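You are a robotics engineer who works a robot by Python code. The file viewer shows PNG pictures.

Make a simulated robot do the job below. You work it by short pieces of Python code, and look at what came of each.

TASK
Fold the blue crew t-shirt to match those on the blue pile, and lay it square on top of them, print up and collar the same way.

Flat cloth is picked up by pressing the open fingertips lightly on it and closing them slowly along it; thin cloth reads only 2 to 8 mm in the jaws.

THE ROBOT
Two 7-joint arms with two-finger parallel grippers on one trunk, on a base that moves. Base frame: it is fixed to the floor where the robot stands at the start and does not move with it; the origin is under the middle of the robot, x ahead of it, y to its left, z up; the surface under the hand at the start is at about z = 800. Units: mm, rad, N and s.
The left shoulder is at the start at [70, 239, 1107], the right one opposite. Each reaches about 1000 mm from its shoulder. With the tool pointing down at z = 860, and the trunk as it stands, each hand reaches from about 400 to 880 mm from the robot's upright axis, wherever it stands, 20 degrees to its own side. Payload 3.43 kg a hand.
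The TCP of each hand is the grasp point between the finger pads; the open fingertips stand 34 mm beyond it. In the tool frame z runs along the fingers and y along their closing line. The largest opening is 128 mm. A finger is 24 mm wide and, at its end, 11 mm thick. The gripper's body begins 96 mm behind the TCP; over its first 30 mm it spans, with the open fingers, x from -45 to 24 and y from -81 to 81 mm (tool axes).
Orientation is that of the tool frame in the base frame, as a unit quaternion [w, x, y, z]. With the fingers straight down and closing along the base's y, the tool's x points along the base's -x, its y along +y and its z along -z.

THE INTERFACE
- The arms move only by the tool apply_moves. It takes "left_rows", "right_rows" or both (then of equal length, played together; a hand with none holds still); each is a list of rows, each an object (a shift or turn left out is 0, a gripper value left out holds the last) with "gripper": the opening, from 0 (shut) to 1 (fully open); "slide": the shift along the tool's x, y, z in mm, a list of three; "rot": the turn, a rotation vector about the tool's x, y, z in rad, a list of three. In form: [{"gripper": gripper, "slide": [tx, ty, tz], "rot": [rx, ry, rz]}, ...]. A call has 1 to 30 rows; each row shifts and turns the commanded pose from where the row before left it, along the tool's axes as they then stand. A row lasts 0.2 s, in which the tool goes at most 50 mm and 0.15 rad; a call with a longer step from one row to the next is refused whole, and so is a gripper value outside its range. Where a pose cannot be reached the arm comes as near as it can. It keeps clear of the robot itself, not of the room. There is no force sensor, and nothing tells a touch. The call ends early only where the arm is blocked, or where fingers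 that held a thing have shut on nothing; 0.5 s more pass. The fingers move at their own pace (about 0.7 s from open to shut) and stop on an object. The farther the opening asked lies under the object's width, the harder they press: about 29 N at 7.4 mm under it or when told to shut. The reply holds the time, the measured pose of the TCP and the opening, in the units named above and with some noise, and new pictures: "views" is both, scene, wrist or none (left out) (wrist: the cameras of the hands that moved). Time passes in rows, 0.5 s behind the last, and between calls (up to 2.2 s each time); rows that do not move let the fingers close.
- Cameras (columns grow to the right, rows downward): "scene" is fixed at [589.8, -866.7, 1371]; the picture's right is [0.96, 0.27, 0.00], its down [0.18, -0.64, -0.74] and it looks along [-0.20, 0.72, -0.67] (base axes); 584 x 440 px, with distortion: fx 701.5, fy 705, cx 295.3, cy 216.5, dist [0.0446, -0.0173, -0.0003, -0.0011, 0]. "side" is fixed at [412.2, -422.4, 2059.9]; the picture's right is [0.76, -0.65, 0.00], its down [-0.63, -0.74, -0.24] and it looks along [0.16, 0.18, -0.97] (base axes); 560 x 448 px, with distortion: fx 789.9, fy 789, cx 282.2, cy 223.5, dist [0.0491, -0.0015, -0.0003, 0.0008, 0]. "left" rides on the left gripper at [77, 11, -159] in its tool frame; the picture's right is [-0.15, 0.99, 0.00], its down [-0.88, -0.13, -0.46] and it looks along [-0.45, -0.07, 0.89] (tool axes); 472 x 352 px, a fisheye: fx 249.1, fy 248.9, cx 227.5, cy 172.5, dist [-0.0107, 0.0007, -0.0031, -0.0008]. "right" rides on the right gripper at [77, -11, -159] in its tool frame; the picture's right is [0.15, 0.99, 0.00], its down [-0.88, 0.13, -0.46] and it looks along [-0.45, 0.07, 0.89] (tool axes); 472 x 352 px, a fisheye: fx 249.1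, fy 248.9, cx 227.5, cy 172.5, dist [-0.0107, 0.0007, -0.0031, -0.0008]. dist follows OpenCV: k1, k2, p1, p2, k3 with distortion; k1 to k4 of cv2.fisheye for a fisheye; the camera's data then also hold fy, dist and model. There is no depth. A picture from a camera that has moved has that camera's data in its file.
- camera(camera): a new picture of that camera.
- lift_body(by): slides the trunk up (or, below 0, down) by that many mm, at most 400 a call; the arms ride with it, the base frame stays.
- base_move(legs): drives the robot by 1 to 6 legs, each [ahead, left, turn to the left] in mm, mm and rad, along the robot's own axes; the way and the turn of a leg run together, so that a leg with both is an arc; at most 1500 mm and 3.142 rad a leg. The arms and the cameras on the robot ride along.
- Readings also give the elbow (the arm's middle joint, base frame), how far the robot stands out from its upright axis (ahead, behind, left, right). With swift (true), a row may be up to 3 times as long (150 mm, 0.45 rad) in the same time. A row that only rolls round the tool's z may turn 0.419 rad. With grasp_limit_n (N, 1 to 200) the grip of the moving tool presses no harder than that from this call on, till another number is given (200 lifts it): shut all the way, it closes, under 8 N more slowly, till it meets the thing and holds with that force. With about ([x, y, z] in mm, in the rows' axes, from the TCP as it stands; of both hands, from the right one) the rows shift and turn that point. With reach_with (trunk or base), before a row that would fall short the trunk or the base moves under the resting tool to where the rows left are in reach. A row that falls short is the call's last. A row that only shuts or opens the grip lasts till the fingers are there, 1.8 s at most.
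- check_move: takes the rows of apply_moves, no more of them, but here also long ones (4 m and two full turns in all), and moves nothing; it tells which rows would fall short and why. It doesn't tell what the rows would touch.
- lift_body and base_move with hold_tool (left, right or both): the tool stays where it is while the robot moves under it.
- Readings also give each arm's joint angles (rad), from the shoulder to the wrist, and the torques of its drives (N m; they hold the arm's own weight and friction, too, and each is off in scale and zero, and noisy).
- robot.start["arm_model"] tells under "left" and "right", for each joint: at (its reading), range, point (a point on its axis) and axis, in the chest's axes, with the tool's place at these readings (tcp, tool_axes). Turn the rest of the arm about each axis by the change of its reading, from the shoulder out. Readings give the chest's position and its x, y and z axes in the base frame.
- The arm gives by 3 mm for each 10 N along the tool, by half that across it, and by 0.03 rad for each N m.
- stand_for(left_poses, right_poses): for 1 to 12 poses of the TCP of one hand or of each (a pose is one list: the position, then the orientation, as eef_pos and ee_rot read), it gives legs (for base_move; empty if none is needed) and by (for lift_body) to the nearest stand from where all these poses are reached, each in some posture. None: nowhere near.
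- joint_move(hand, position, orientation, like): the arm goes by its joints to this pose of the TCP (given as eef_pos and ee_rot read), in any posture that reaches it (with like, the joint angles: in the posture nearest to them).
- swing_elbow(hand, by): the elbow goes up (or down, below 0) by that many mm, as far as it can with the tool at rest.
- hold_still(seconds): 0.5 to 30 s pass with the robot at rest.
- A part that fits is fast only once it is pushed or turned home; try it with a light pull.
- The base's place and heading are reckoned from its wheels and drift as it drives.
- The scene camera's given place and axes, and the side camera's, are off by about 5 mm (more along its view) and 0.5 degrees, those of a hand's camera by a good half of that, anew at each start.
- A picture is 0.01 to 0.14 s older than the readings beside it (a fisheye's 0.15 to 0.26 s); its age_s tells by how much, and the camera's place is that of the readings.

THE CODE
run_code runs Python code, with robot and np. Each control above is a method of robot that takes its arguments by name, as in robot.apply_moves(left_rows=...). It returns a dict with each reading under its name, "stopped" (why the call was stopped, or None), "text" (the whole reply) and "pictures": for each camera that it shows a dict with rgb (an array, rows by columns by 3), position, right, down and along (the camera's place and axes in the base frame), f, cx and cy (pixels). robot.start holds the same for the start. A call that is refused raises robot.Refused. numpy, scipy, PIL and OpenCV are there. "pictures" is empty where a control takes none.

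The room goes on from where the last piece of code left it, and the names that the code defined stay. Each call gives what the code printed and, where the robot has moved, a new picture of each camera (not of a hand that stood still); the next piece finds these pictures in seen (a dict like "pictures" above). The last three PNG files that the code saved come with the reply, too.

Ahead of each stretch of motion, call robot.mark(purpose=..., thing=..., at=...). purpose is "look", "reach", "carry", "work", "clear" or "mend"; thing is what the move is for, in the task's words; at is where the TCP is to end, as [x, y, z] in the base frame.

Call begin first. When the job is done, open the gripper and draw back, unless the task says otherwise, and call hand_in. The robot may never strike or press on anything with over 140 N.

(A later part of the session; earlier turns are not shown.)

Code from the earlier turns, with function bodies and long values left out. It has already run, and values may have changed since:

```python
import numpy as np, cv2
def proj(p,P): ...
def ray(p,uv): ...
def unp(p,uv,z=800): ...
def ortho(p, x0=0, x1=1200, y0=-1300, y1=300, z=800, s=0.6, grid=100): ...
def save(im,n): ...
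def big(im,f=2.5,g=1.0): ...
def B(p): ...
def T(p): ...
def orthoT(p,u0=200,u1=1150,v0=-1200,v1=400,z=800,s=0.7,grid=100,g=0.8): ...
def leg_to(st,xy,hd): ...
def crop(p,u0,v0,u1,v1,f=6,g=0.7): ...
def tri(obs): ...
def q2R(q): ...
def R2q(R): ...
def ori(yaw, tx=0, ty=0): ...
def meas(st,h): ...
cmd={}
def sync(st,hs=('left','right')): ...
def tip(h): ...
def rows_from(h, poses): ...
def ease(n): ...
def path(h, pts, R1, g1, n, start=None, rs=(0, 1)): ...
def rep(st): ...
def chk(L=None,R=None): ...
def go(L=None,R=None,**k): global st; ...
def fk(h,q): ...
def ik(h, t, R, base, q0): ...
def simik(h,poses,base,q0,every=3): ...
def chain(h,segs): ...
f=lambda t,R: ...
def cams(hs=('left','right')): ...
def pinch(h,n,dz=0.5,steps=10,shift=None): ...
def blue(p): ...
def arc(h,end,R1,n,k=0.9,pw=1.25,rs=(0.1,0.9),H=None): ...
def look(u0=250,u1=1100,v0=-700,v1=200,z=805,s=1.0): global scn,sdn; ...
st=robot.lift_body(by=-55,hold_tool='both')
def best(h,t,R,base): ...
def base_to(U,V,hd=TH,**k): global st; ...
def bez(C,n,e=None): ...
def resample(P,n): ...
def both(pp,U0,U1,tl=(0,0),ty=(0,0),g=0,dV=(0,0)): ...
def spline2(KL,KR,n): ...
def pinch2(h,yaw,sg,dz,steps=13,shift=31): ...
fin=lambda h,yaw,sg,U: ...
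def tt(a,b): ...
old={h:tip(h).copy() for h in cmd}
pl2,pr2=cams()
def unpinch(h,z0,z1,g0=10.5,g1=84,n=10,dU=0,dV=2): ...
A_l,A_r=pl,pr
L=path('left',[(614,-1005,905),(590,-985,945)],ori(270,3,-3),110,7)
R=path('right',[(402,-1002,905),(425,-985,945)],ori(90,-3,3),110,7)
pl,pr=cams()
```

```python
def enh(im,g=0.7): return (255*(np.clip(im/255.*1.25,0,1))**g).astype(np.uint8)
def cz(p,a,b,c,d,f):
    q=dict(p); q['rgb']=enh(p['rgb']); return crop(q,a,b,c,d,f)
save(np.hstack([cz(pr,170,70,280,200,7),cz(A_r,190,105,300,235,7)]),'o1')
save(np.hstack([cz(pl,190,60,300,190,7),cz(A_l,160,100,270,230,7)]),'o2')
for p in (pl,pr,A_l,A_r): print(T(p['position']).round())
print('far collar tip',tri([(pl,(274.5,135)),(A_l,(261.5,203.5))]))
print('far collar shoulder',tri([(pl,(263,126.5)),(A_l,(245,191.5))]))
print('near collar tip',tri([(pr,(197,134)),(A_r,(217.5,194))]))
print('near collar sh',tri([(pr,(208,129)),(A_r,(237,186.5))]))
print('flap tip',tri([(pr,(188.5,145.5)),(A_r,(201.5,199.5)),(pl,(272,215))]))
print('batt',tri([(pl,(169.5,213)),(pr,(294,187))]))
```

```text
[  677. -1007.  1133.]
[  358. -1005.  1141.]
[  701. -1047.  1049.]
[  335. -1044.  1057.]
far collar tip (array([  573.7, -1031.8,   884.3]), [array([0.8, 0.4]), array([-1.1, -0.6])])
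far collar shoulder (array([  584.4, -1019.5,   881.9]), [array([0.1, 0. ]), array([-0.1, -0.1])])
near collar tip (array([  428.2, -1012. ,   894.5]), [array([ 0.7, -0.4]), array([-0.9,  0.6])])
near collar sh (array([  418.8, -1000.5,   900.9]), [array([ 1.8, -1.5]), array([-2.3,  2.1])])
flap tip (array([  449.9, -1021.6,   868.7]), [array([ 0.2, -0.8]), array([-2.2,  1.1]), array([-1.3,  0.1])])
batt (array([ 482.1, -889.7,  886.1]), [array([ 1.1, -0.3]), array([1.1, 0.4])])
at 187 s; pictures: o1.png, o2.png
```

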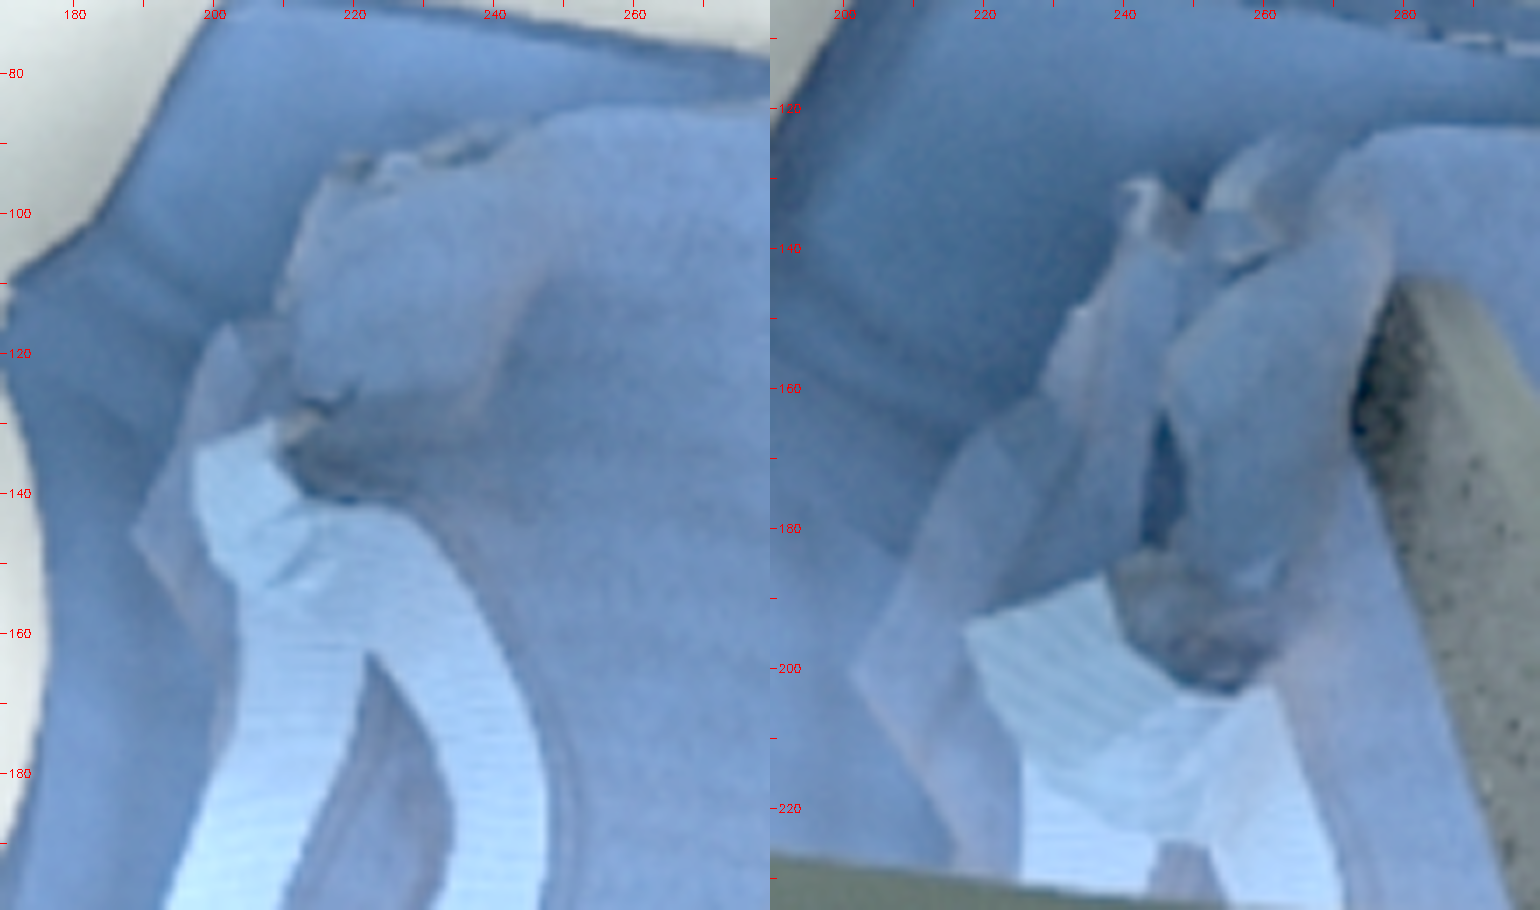

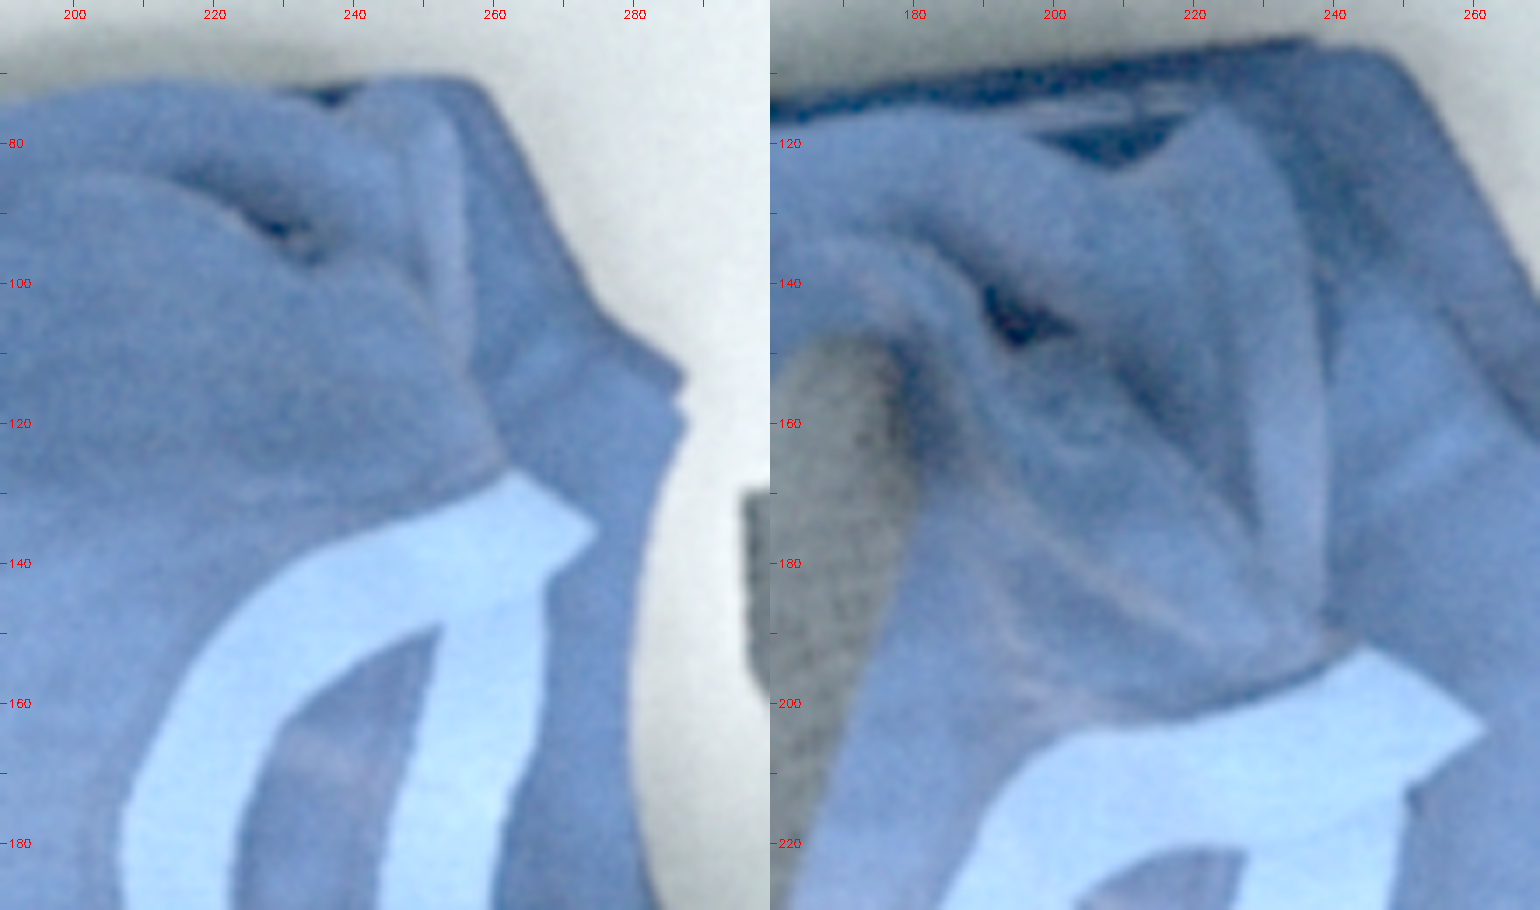

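```python
def t3(n,*a):
    r=tri(list(a)); print(n,r[0].round(),np.round([np.linalg.norm(x) for x in r[1]],1))
t3('near hem corner',(pr,(218,92)),(A_r,(242,130)))
t3('near ridge edge',(pr,(226,92)),(A_r,(254,130)))
t3('near hem edge',(pr,(209.5,112)),(A_r,(232.5,149)))
t3('flap corner',(pr,(202,115.5)),(A_r,(222,165)))
t3('far hem corner',(pl,(251,73)),(A_l,(224,115)))
t3('far valley',(pl,(238,80)),(A_l,(209,124)))
t3('far hump',(pl,(213,70.5)),(A_l,(183,115)))
t3('far hem strip end',(pl,(256,112)),(A_l,(238,185)))
t3('far shoulder notch',(pl,(234,97)),(A_l,(195,150)))
t3('pile far peak',(pl,(288,120)),(A_l,(283.5,173)),(pr,(164.5,216)))
t3('pile near peak',(pl,(291,213)),(pr,(167.5,120)))
t3('collar front',(pl,(207,180)),(pr,(248,190)))
t3('collar inner near',(pl,(247,239)),(pr,(222,162)))
for z in (865,875,885): print(z,[T(unp(p,uv,z))[0].round() for p,uv in ((pl,(29,130)),(pr,(420,121)))],[T(unp(p,uv,z))[0].round() for p,uv in ((A_l,(5,165)),(A_r,(447,153)))])
t3('far fold corner',(pl,(29,130)),(A_l,(5,165)))
t3('near fold corner',(pr,(420,121)),(A_r,(447,153)))
t3('E end',(pr,(360,164)),(A_r,(392,206)))
t3('M',(pl,(97,163)),(A_l,(68,208)))
```

```text
near hem corner [ 384. -995.  869.] [1.7 2.3]
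near ridge edge [ 382. -987.  873.] [2.1 2.8]
near hem edge [  407. -1000.   860.] [4.3 5.7]
flap corner [  411. -1009.   879.] [1.3 1.8]
far hem corner [  644. -1012.   871.] [3.3 4.5]
far valley [ 638. -997.  867.] [2.8 3.7]
far hump [ 648. -974.  862.] [0. 0.]
far hem strip end [  605. -1016.   901.] [3.1 4.3]
far shoulder notch [ 626. -991.  893.] [4.2 5.8]
pile far peak [  574. -1053.   839.] [0.8 0.3 0.8]
pile near peak [  429. -1053.   844.] [0.7 0.8]
collar front [ 508. -940.  854.] [0.4 0.4]
collar inner near [ 450. -986.  911.] [1.4 1.7]
865 [array([ 633., -678.,  865.]), array([ 364., -696.,  865.])] [array([ 626., -657.,  865.]), array([ 369., -676.,  865.])]
875 [array([ 635., -691.,  875.]), array([ 363., -707.,  875.])] [array([ 630., -678.,  875.]), array([ 367., -695.,  875.])]
885 [array([ 636., -703.,  885.]), array([ 363., -718.,  885.])] [array([ 634., -699.,  885.]), array([ 365., -714.,  885.])]
far fold corner [ 636. -709.  890.] [0.5 0.5]
near fold corner [ 364. -725.  891.] [0.4 0.4]
E end [ 437. -814.  895.] [0.1 0.1]
M [ 569. -811.  888.] [0.3 0.2]
at 187 s; pictures: none, as the robot has not moved
```

```python
C_l,C_r=pl,pr
L=path('left',[(590,-900,990),(590,-705,990)],ori(270,0,-3),128,11)
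R=path('right',[(400,-1060,950),(385,-1062,893)],ori(90,-22,18),90,11)
chk(L,R)
Rr=R[-1][1]; print('cam',R[-1][0]-34*Rr[:,2]+Rr@np.array([77,-11,-159]))
```

```text
left_rows max step 36.3 0.006
right_rows max step 14.0 0.051
every row is in reach
cam [  371.40892816 -1149.87303133  1081.12924582]
at 187 s; pictures: scene, side
```

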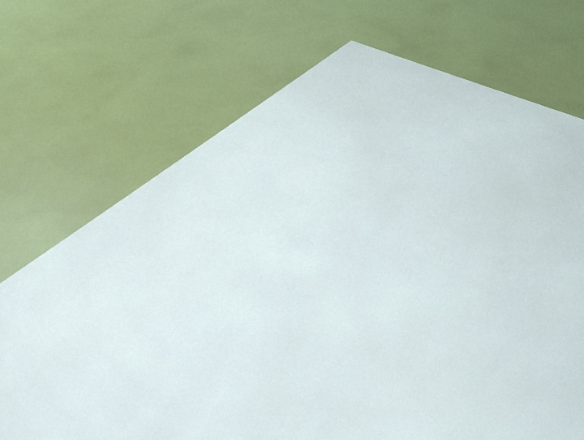

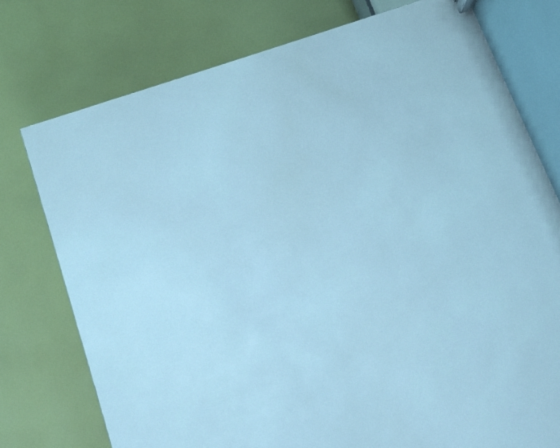

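```python
L=path('left',[(590,-900,990),(590,-705,990)],ori(270,0,-3),128,11)
R=path('right',[(400,-1060,950),(385,-1062,893)],ori(90,-18,-18),20,11)
Rr=R[-1][1]; print('cam',R[-1][0]-34*Rr[:,2]+Rr@np.array([77,-11,-159]))
t=robot.check_move(left_rows=rows_from('left',L)[0],right_rows=rows_from('right',R)[0])['text']; print(t)
if 'every row is in reach' in t:
    robot.mark(purpose='look',thing='blue crew t-shirt',at=B(R[-1][0]-34*Rr[:,2]).tolist())
    go(L,R)
    pl,pr=cams()
    save(cz(pr,170,60,370,200,6),'o1')
    save(np.hstack([orthoT(pl,u0=300,u1=700,v0=-1100,v1=-600,z=z,s=1.5,grid=50) for z in (850,880)]),'o2')
```

```text
cam [  252.12836833 -1121.83005281  1041.54122081]
right hand would fall short: row 8, 9, 10, 11 (row 8: joint 4 at its end (1 is at the shoulder); short by 12.0 mm and 0.052 rad; the last pose is in reach with the trunk moved by 50.0 mm; with reach_with the robot looks for a place from which the rows are in reach)
at 187 s; pictures: scene, side
```

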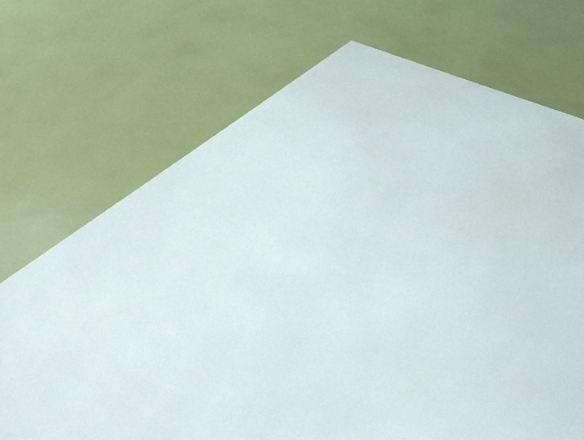

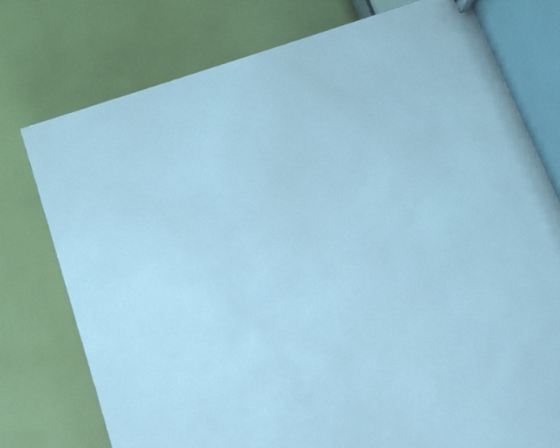

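```python
for pos,tx,ty in [((410,-1075,880),-35,-5),((410,-1075,880),-40,0),((400,-1070,880),-25,-8),((420,-1080,870),-45,0),((385,-1062,880),-10,-12)]:
    R=path('right',[(pos[0],-1075,950),pos],ori(90,tx,ty),20,11); Rr=R[-1][1]
    print(pos,tx,ty,'cam',(R[-1][0]-34*Rr[:,2]+Rr@np.array([77,-11,-159])).round(),robot.check_move(left_rows=rows_from('left',L)[0],right_rows=rows_from('right',R)[0])['text'][:170])
```

```text
(410, -1075, 880) -35 -5 cam [  316. -1190.  1026.] every row is in reach
(410, -1075, 880) -40 0 cam [  333. -1207.  1021.] every row is in reach
(400, -1070, 880) -25 -8 cam [  297. -1156.  1039.] every row is in reach
(420, -1080, 870) -45 0 cam [  343. -1224.   999.] every row is in reach
(385, -1062, 880) -10 -12 cam [  270. -1103.  1048.] every row is in reach
at 187 s; pictures: scene, side
```

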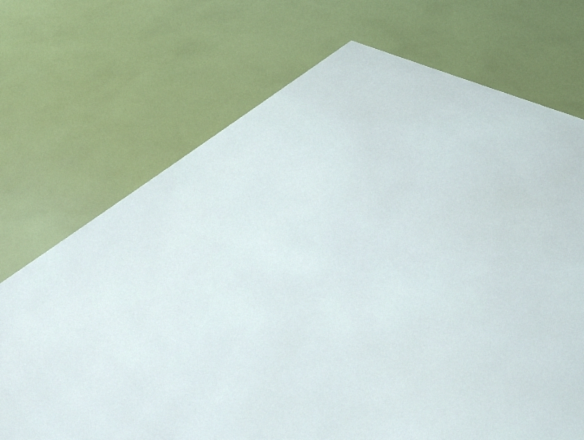

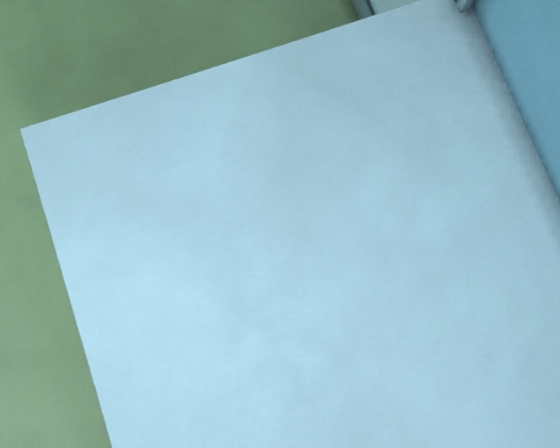

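```python
R=path('right',[(410,-1075,955),(405,-1068,880)],ori(90,-38,-4),20,11); Rr=R[-1][1]
robot.mark(purpose='look',thing='blue crew t-shirt',at=B(R[-1][0]-34*Rr[:,2]).tolist())
go(L,R)
pl,pr=cams()
save(cz(pr,170,70,370,250,6),'o1')
save(np.hstack([orthoT(pl,u0=300,u1=700,v0=-1100,v1=-600,z=z,s=1.5,grid=50) for z in (850,880)]),'o2')
```

```text
left tip [ 589.5 -704.9  989.9] err [-0.5  0.1 -0.1] rot err [ 0.1 -0.2  0. ] gap 126.0 q [1.644, 0.688, -1.749, 1.772, -1.501, 1.454, 1.086] tau [37.29, -2.41, 10.38, -0.22, 0.05, 0.04, 0.42] elbow [ 415. -424. 1308.]
right tip [  406.5 -1068.5   880.5] err [ 1.5 -0.5  0.5] rot err [-0.2  0.3  0.1] gap 19.9 q [0.813, 1.117, -1.285, 2.264, -1.791, 0.853, -2.126] tau [11.85, 12.25, 6.62, 3.67, 0.21, -0.53, 0.15] elbow [  211. -1518.  1146.]
t 190.1 stopped None chest [  -8. -905. 1287.]
at 190 s; pictures: scene, right, left, side, o1.png, o2.png
```

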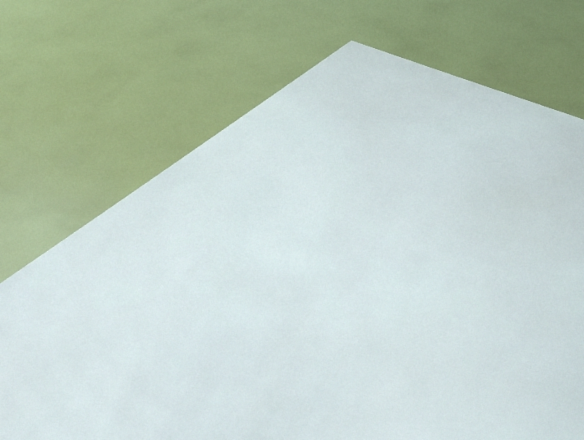

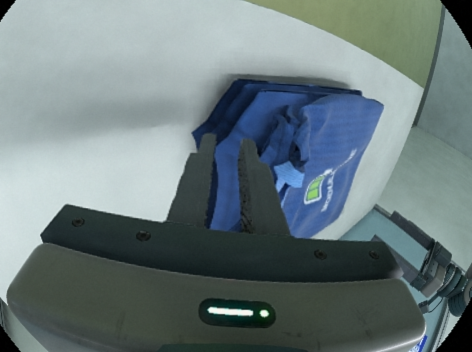

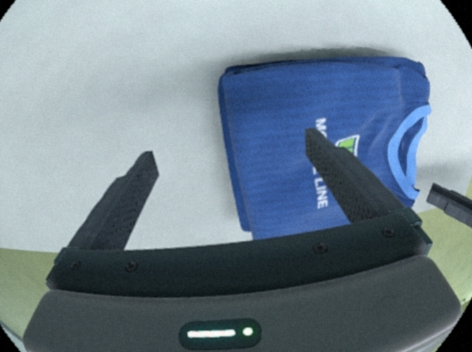

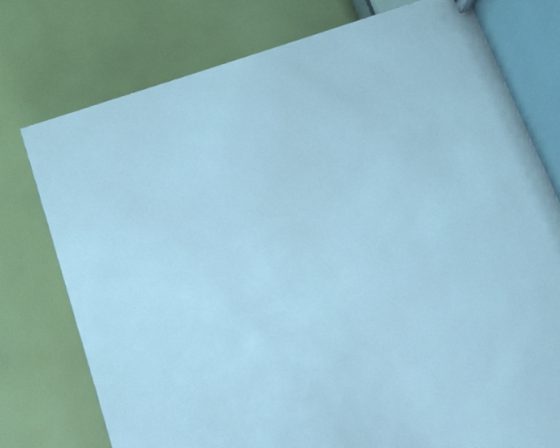

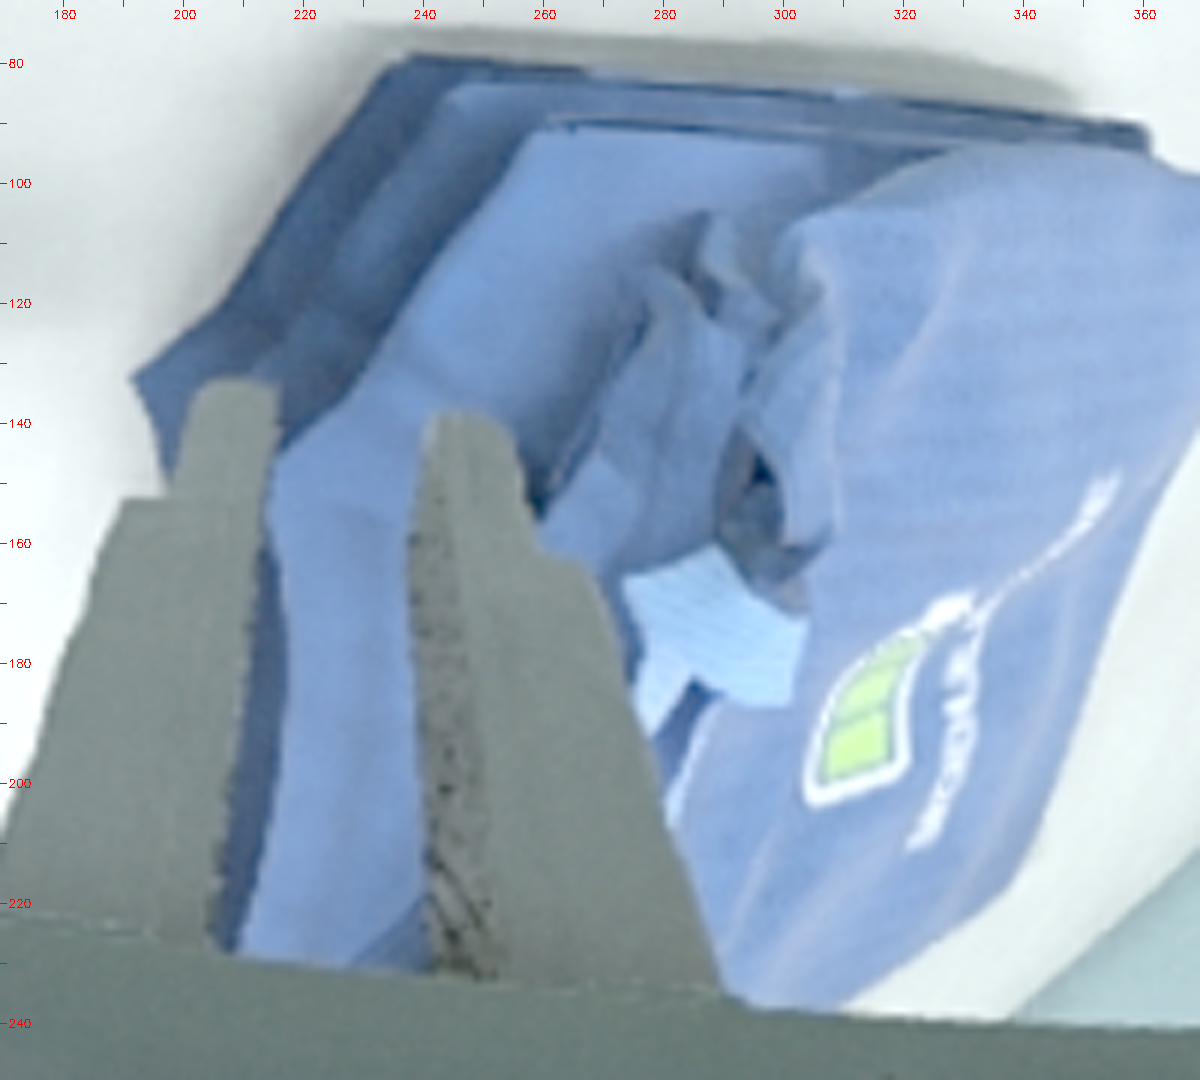

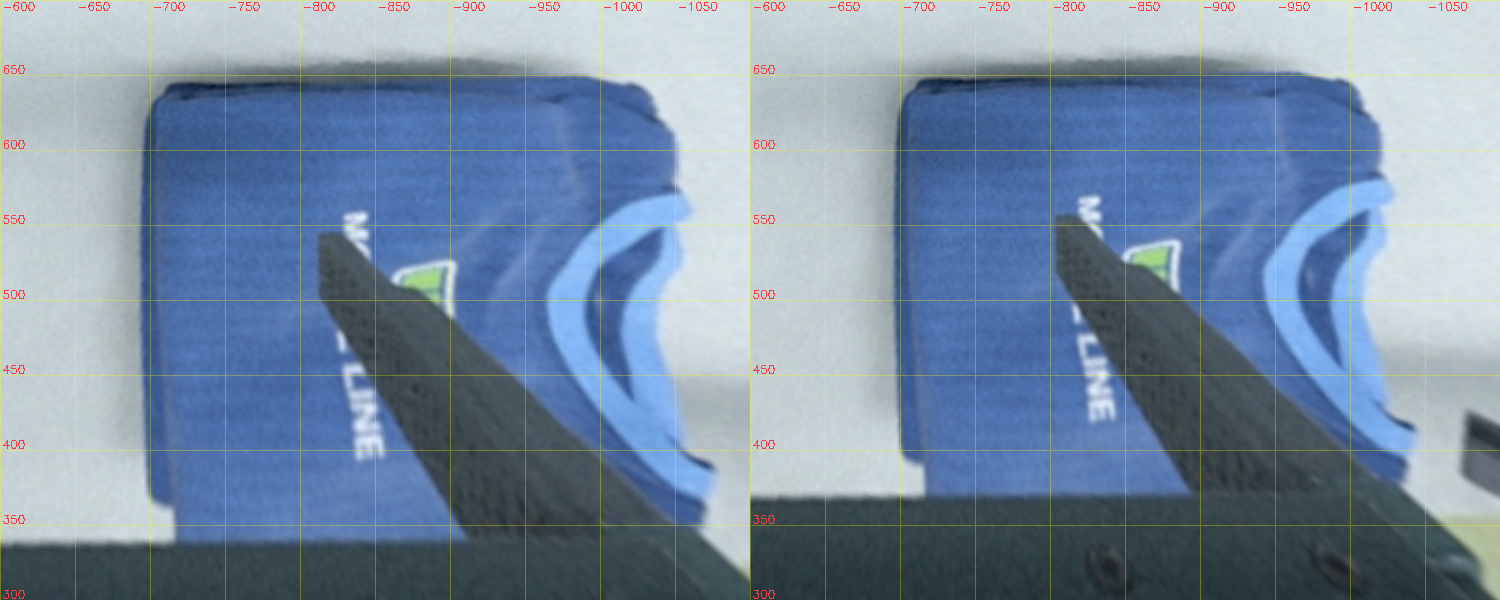

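```python
D_l,D_r=pl,pr
t3('near hem corner',(pr,(277.5,113.5)),(A_r,(242,130)),(C_r,(218,92)))
t3('near ridge edge',(pr,(287,105)),(A_r,(258,124)))
t3('near ridge edge2',(pr,(291,117)),(A_r,(253,132)))
t3('flap corner',(pr,(269.5,145.5)),(A_r,(222,165)),(C_r,(202,115.5)))
t3('collar tip',(pr,(273.5,165)),(A_r,(217.5,194)),(C_r,(197,134)))
t3('collar sh',(pr,(288,160.5)),(A_r,(237,186.5)),(C_r,(208,129)))
t3('shoulder pt',(pr,(294,140)),(A_r,(246,155)))
t3('shoulder pt2',(pr,(302,160)),(A_r,(258,188)))
t3('top edge',(pr,(303,107)),(A_r,(272,125)))
t3('pile top near peak',(pr,(215,146)),(C_r,(167.5,120)),(C_l,(291,213)))
t3('pile top corner',(pr,(259,92)),(A_r,(216,102)))
t3('pile bottom peak',(pr,(191.5,132.5)),(C_r,(171,110)))
t3('batt',(pr,(304,203)),(C_r,(285,219)),(D_l,(359,136)))
t3('far collar tip',(C_l,(274.5,135)),(D_l,(431,112)))
for z in (845,850,855,860): print(z,[T(unp(pr,uv,z))[0].round() for uv in ((277,122),(268,138),(259,155))])
save(np.hstack([cz(pr,245,95,325,195,9),cz(A_r,205,110,285,210,9)]),'o1')
save(cz(pl,340,45,450,225,6),'o2')
```

```text
near hem corner [ 385. -994.  865.] [0.7 2.1 2. ]
near ridge edge [ 376. -980.  863.] [0.9 1.2]
near ridge edge2 [ 382. -987.  877.] [1.  1.4]
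flap corner [  413. -1009.   876.] [1.  2.3 1.1]
collar tip [  430. -1012.   889.] [1.1 1.7 1.2]
collar sh [  421. -1000.   897.] [0.9 3.8 2. ]
shoulder pt [ 398. -995.  892.] [3.1 4.2]
shoulder pt2 [ 420. -983.  901.] [2.2 3. ]
top edge [ 373. -974.  880.] [0.6 0.8]
pile top near peak [  427. -1053.   842.] [3.7 2.5 1.2]
pile top corner [  364. -1016.   853.] [0.4 0.4]
pile bottom peak [  425. -1055.   800.] [0.3 0.2]
batt [ 535. -887.  876.] [1.1 0.8 1.2]
far collar tip [  569. -1032.   878.] [1.9 1.3]
845 [array([ 403., -967.,  845.]), array([ 423., -977.,  845.]), array([ 444., -986.,  845.])]
850 [array([ 401., -974.,  850.]), array([ 420., -983.,  850.]), array([ 441., -992.,  850.])]
855 [array([ 398., -980.,  855.]), array([ 417., -989.,  855.]), array([ 437., -998.,  855.])]
860 [array([ 396., -986.,  860.]), array([ 414., -995.,  860.]), array([  433., -1004.,   860.])]
at 190 s; pictures: o1.png, o2.png
```

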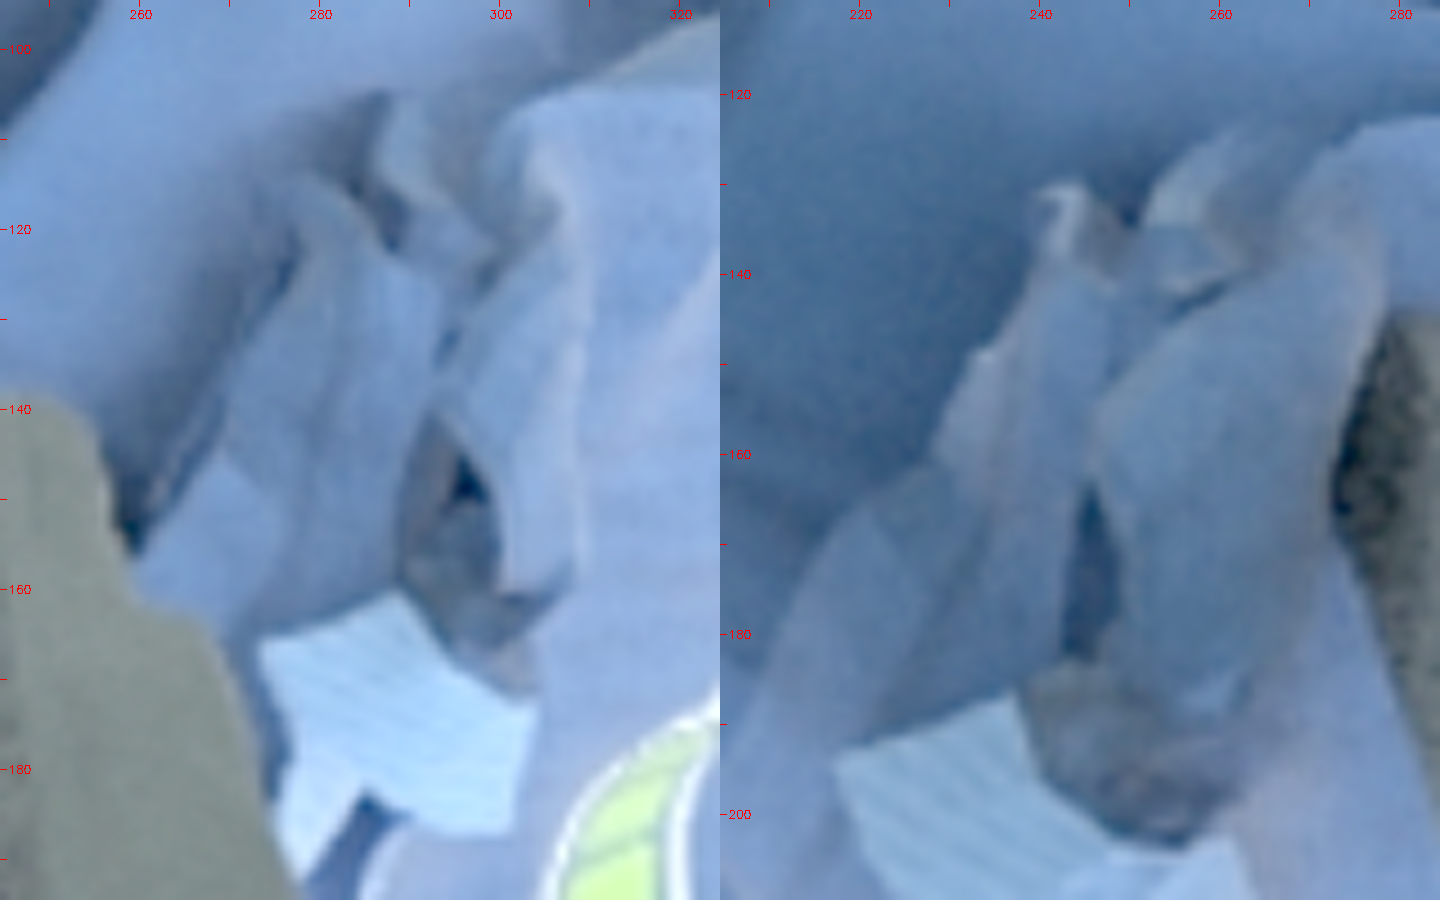

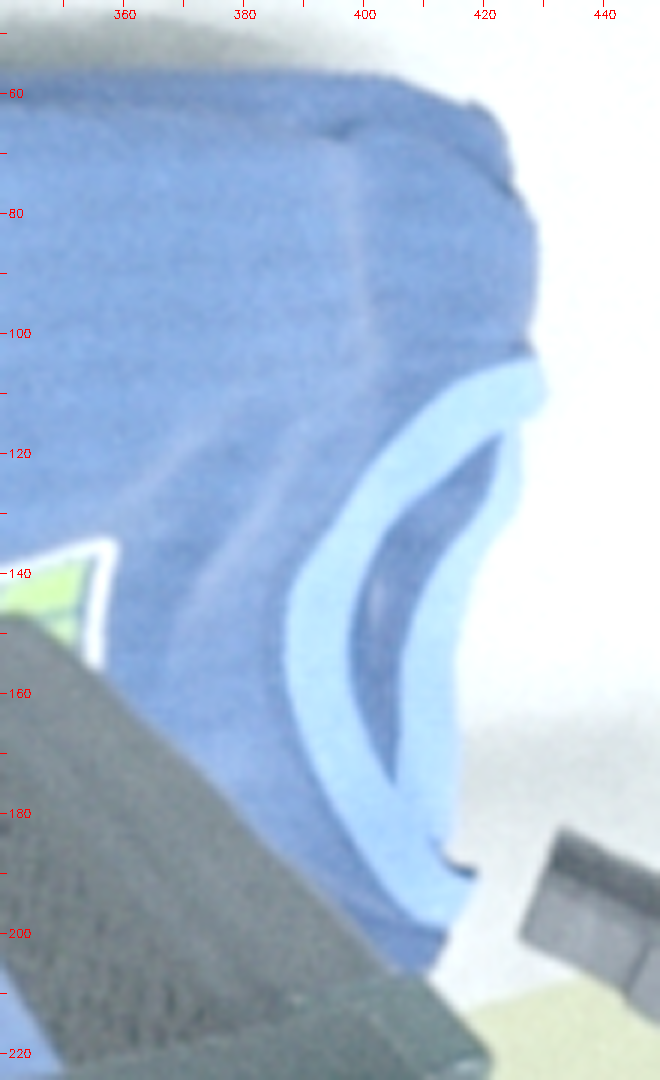

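```python
def lowf(e,R,g,h='right'):
    s=1 if h=='right' else -1
    return (np.array(e,float)+s*(g/2+11)*R[:,1],R,g)
Rw=ori(90,-36,0)
p1=lowf((406,-1022,882),Rw,90)
R=path('right',[p1[0]+np.array([0,-15,5]),p1[0]],Rw,90,6)
R+=[lowf(e,Rw,90) for e in ((406,-1010,878),(406,-1002,873),(406,-996,867),(406,-991,861),(406,-988,856.5),(406,-987,854.5))]
chk(None,R)
robot.mark(purpose='mend',thing='blue crew t-shirt',at=B(R[-1][0]-34*Rw[:,2]).tolist())
go(None,R)
pl,pr=cams()
save(cz(pr,130,70,330,250,6),'o1')
save(cz(pl,340,45,472,260,5),'o2')
```

```text
right_rows max step 25.7 0.017
every row is in reach
left tip [ 588.8 -705.   990.1] err [-1.2  0.   0.1] rot err [ 0.2 -0.3  0. ] gap 126.0 q [1.644, 0.688, -1.749, 1.77, -1.503, 1.454, 1.086] tau [36.22, -2.1, 10.02, 0.6, 0.14, -0.07, 0.23] elbow [ 415. -424. 1308.]
right tip [ 407.4 -944.8  893. ] err [ 1.4 -3.1  5.6] rot err [-1.1 -0.4 -0.3] gap 89.3 q [0.897, 0.766, -1.302, 2.269, -1.969, 1.1, -1.772] tau [10.77, 4.06, 1.66, 0.47, -0.01, -0.45, 0.09] elbow [  313. -1424.  1089.]
t 192.8 stopped None chest [  -9. -905. 1288.]
at 193 s; pictures: scene, right, side, o1.png, o2.png
```

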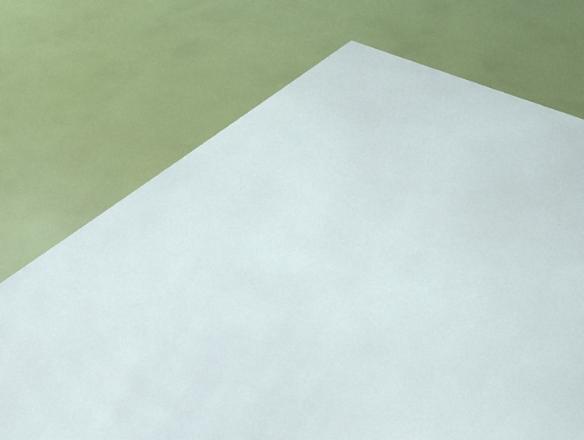

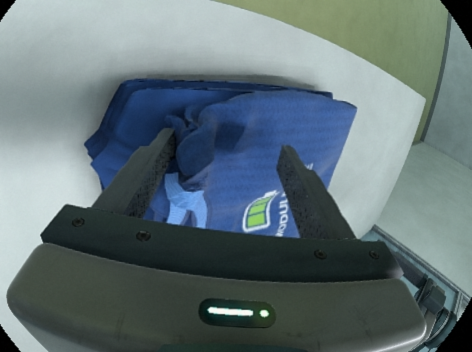

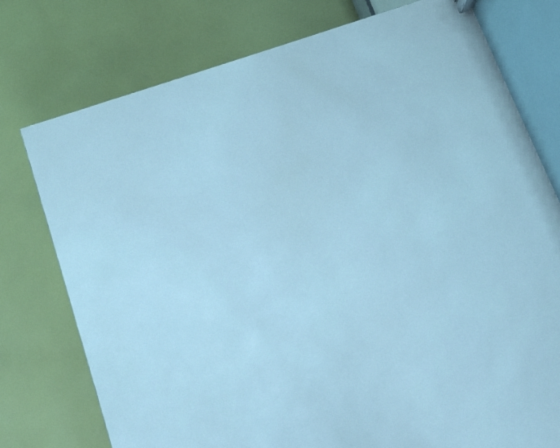

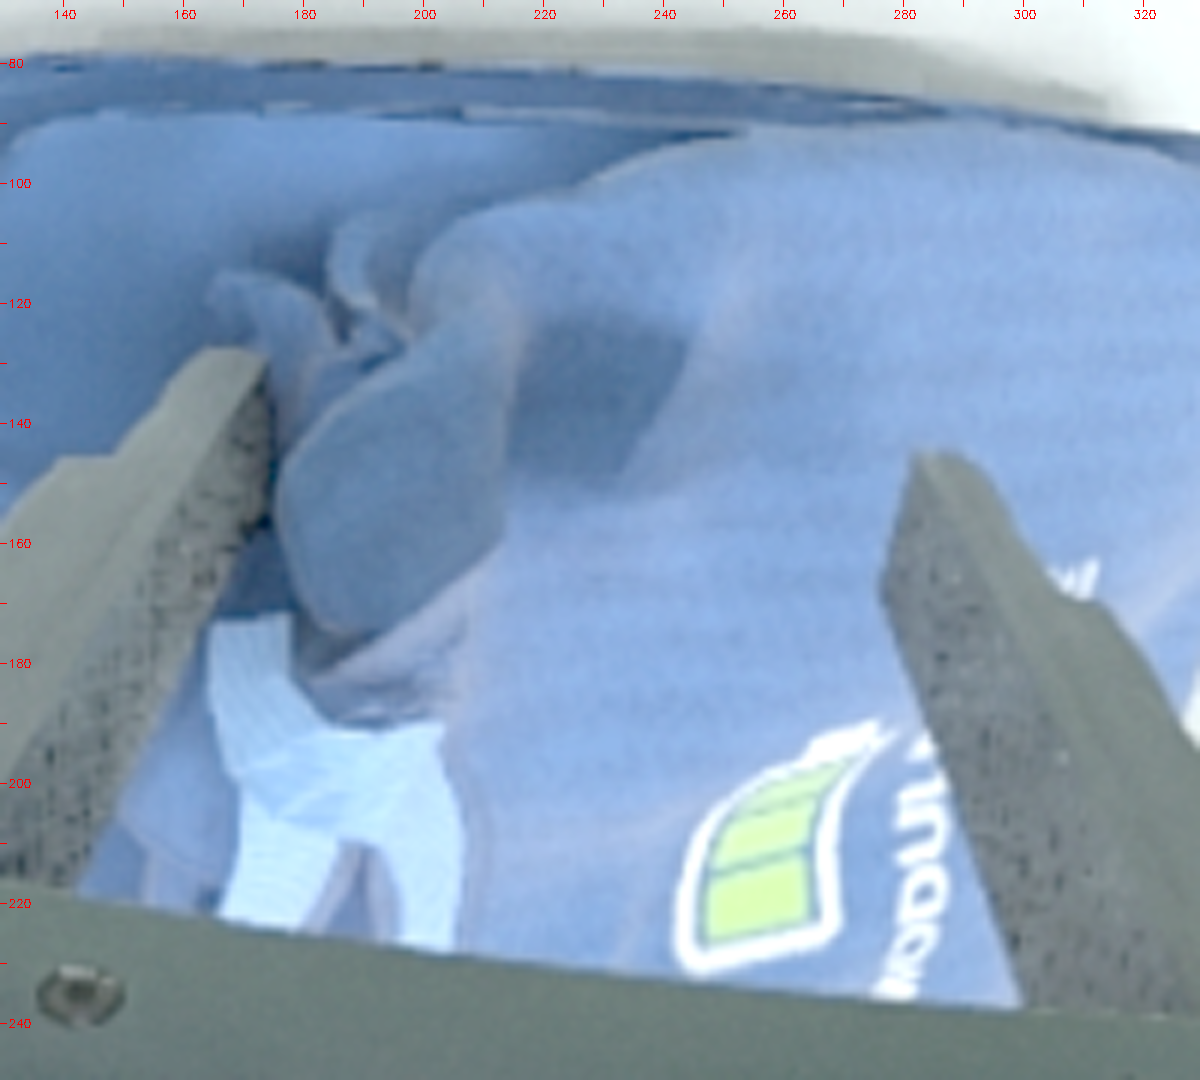

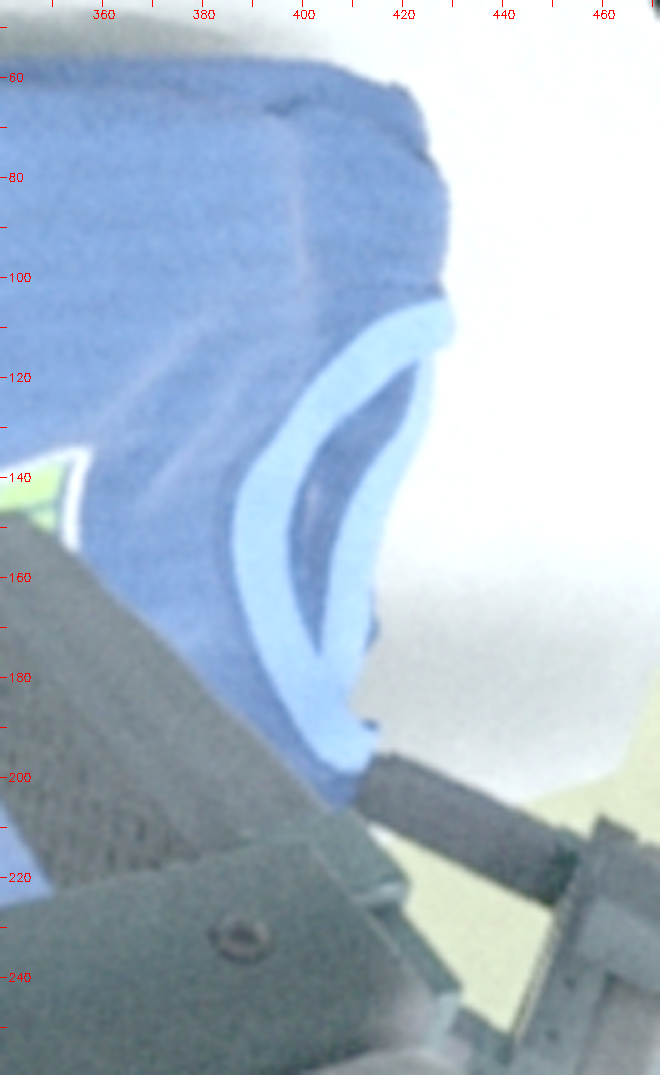

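```python
R=[lowf((406-9*f,-987-41*f,857-1.5*f),Rw,90) for f in ease(10)]
robot.mark(purpose='mend',thing='blue crew t-shirt',at=B(R[-1][0]-34*Rw[:,2]).tolist())
go(None,R)
pl,pr=cams()
save(cz(pr,130,70,330,250,6),'o1')
save(np.hstack([orthoT(pl,u0=300,u1=700,v0=-1100,v1=-600,z=z,s=1.5,grid=50) for z in (850,880)]),'o2')
```

```text
left tip [ 589.2 -704.1  989.9] err [-0.8  0.9 -0.1] rot err [ 0.1 -0.2  0. ] gap 126.0 q [1.644, 0.688, -1.749, 1.772, -1.503, 1.454, 1.087] tau [36.04, -2.1, 10.24, 0.44, 0.08, 0.03, 0.36] elbow [ 415. -423. 1308.]
right tip [ 398.1 -981.7  888.9] err [1.1 1.  0.5] rot err [ 0.  -0.  -0.2] gap 89.6 q [0.862, 0.881, -1.288, 2.292, -1.915, 1.033, -1.869] tau [13.17, 9.67, 5.85, 3.42, 0.3, -0.05, 0.1] elbow [  280. -1459.  1102.]
t 195.3 stopped None chest [  -8. -905. 1287.]
at 195 s; pictures: scene, right, side, o1.png, o2.png
```

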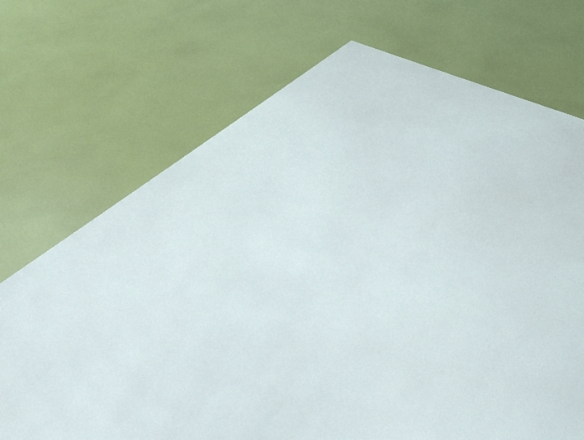

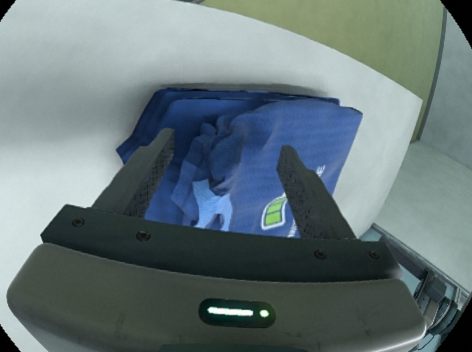

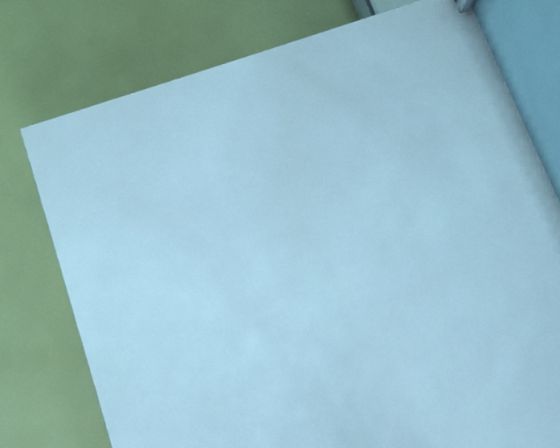

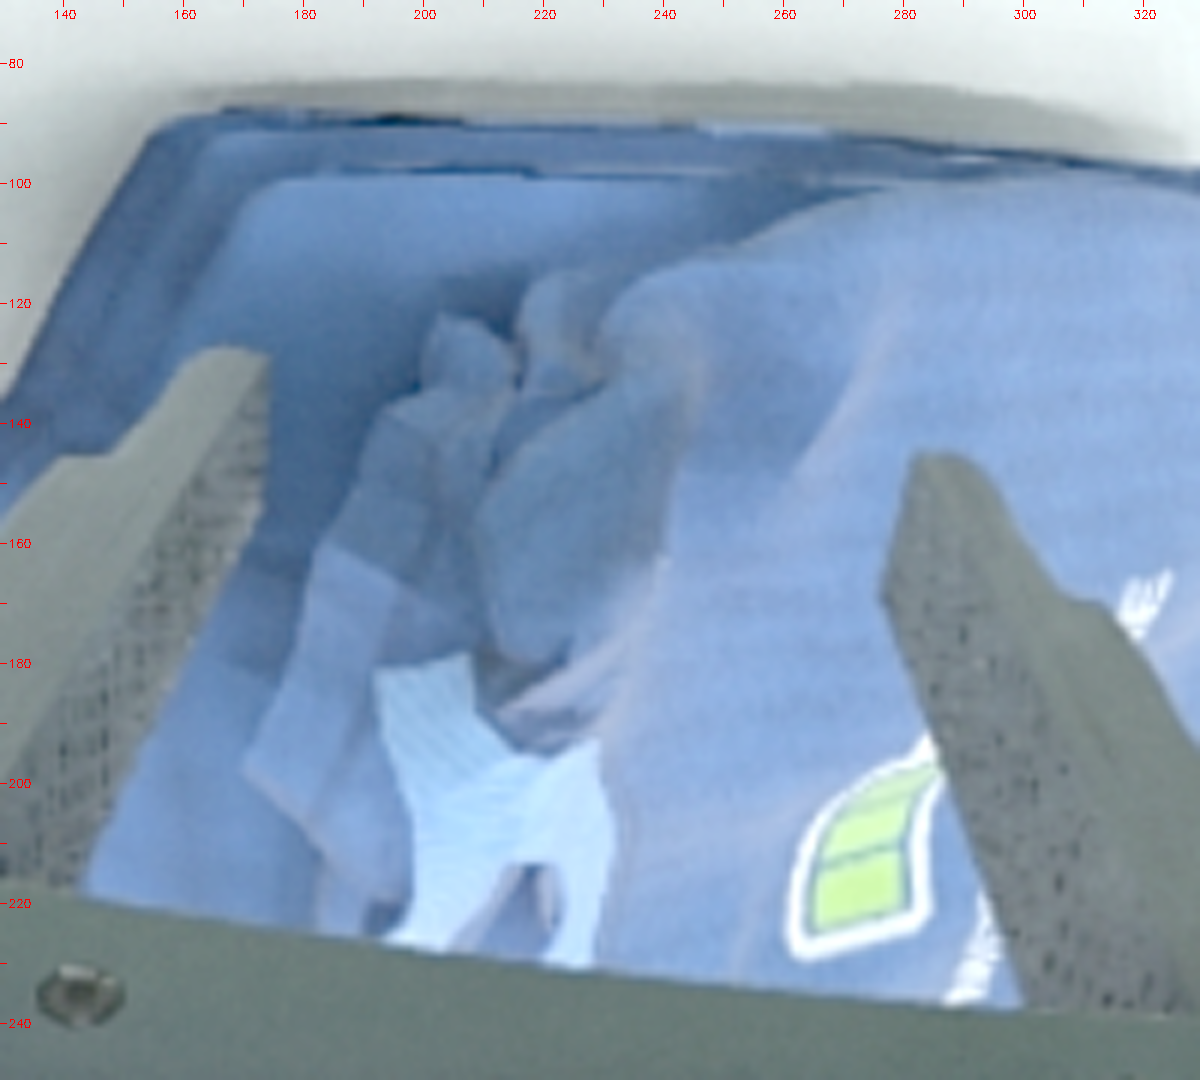

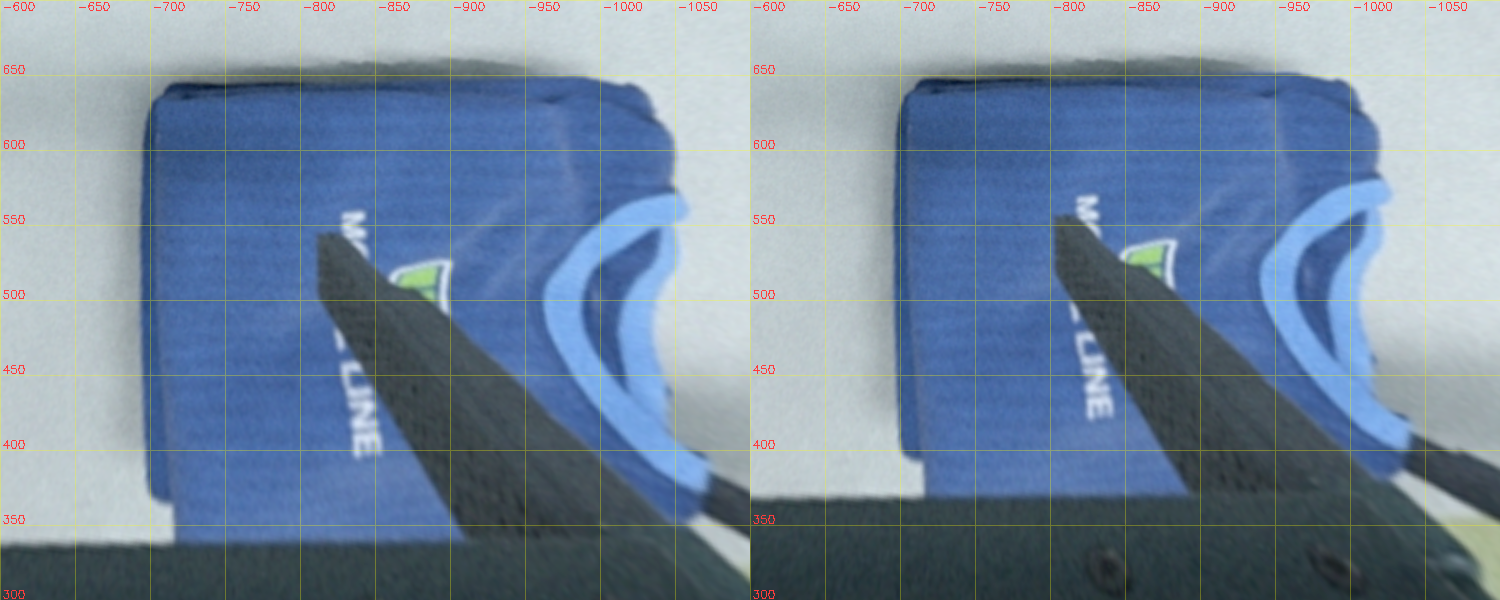

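```python
E_r=pr
Rw=ori(90,-46,0)
p1=lowf((402,-1030,858),Rw,22)
R=path('right',[(400,-1020,905),(402,-1035,895),p1[0]],Rw,22,7)
for q in R: 
    print(q[0].round(),round(q[2]),'low',(q[0]-(q[2]/2+11)*q[1][:,1]).round(),'up',(q[0]+(q[2]/2)*q[1][:,1]).round())
chk(None,R)
```

```text
[ 398. -992.  892.] 82 low [  398. -1034.   861.] up [ 398. -959.  917.]
[  399. -1005.   896.] 70 low [  399. -1041.   867.] up [ 399. -977.  917.]
[  400. -1016.   897.] 54 low [  400. -1045.   872.] up [ 400. -996.  914.]
[  401. -1023.   893.] 37 low [  401. -1045.   873.] up [  401. -1009.   906.]
[  402. -1023.   886.] 22 low [  402. -1039.   871.] up [  402. -1015.   894.]
[  402. -1019.   879.] 22 low [  402. -1035.   863.] up [  402. -1011.   887.]
[  402. -1015.   874.] 22 low [  402. -1030.   858.] up [  402. -1007.   882.]
right_rows max step 13.9 0.033
every row is in reach
at 195 s; pictures: scene, side
```

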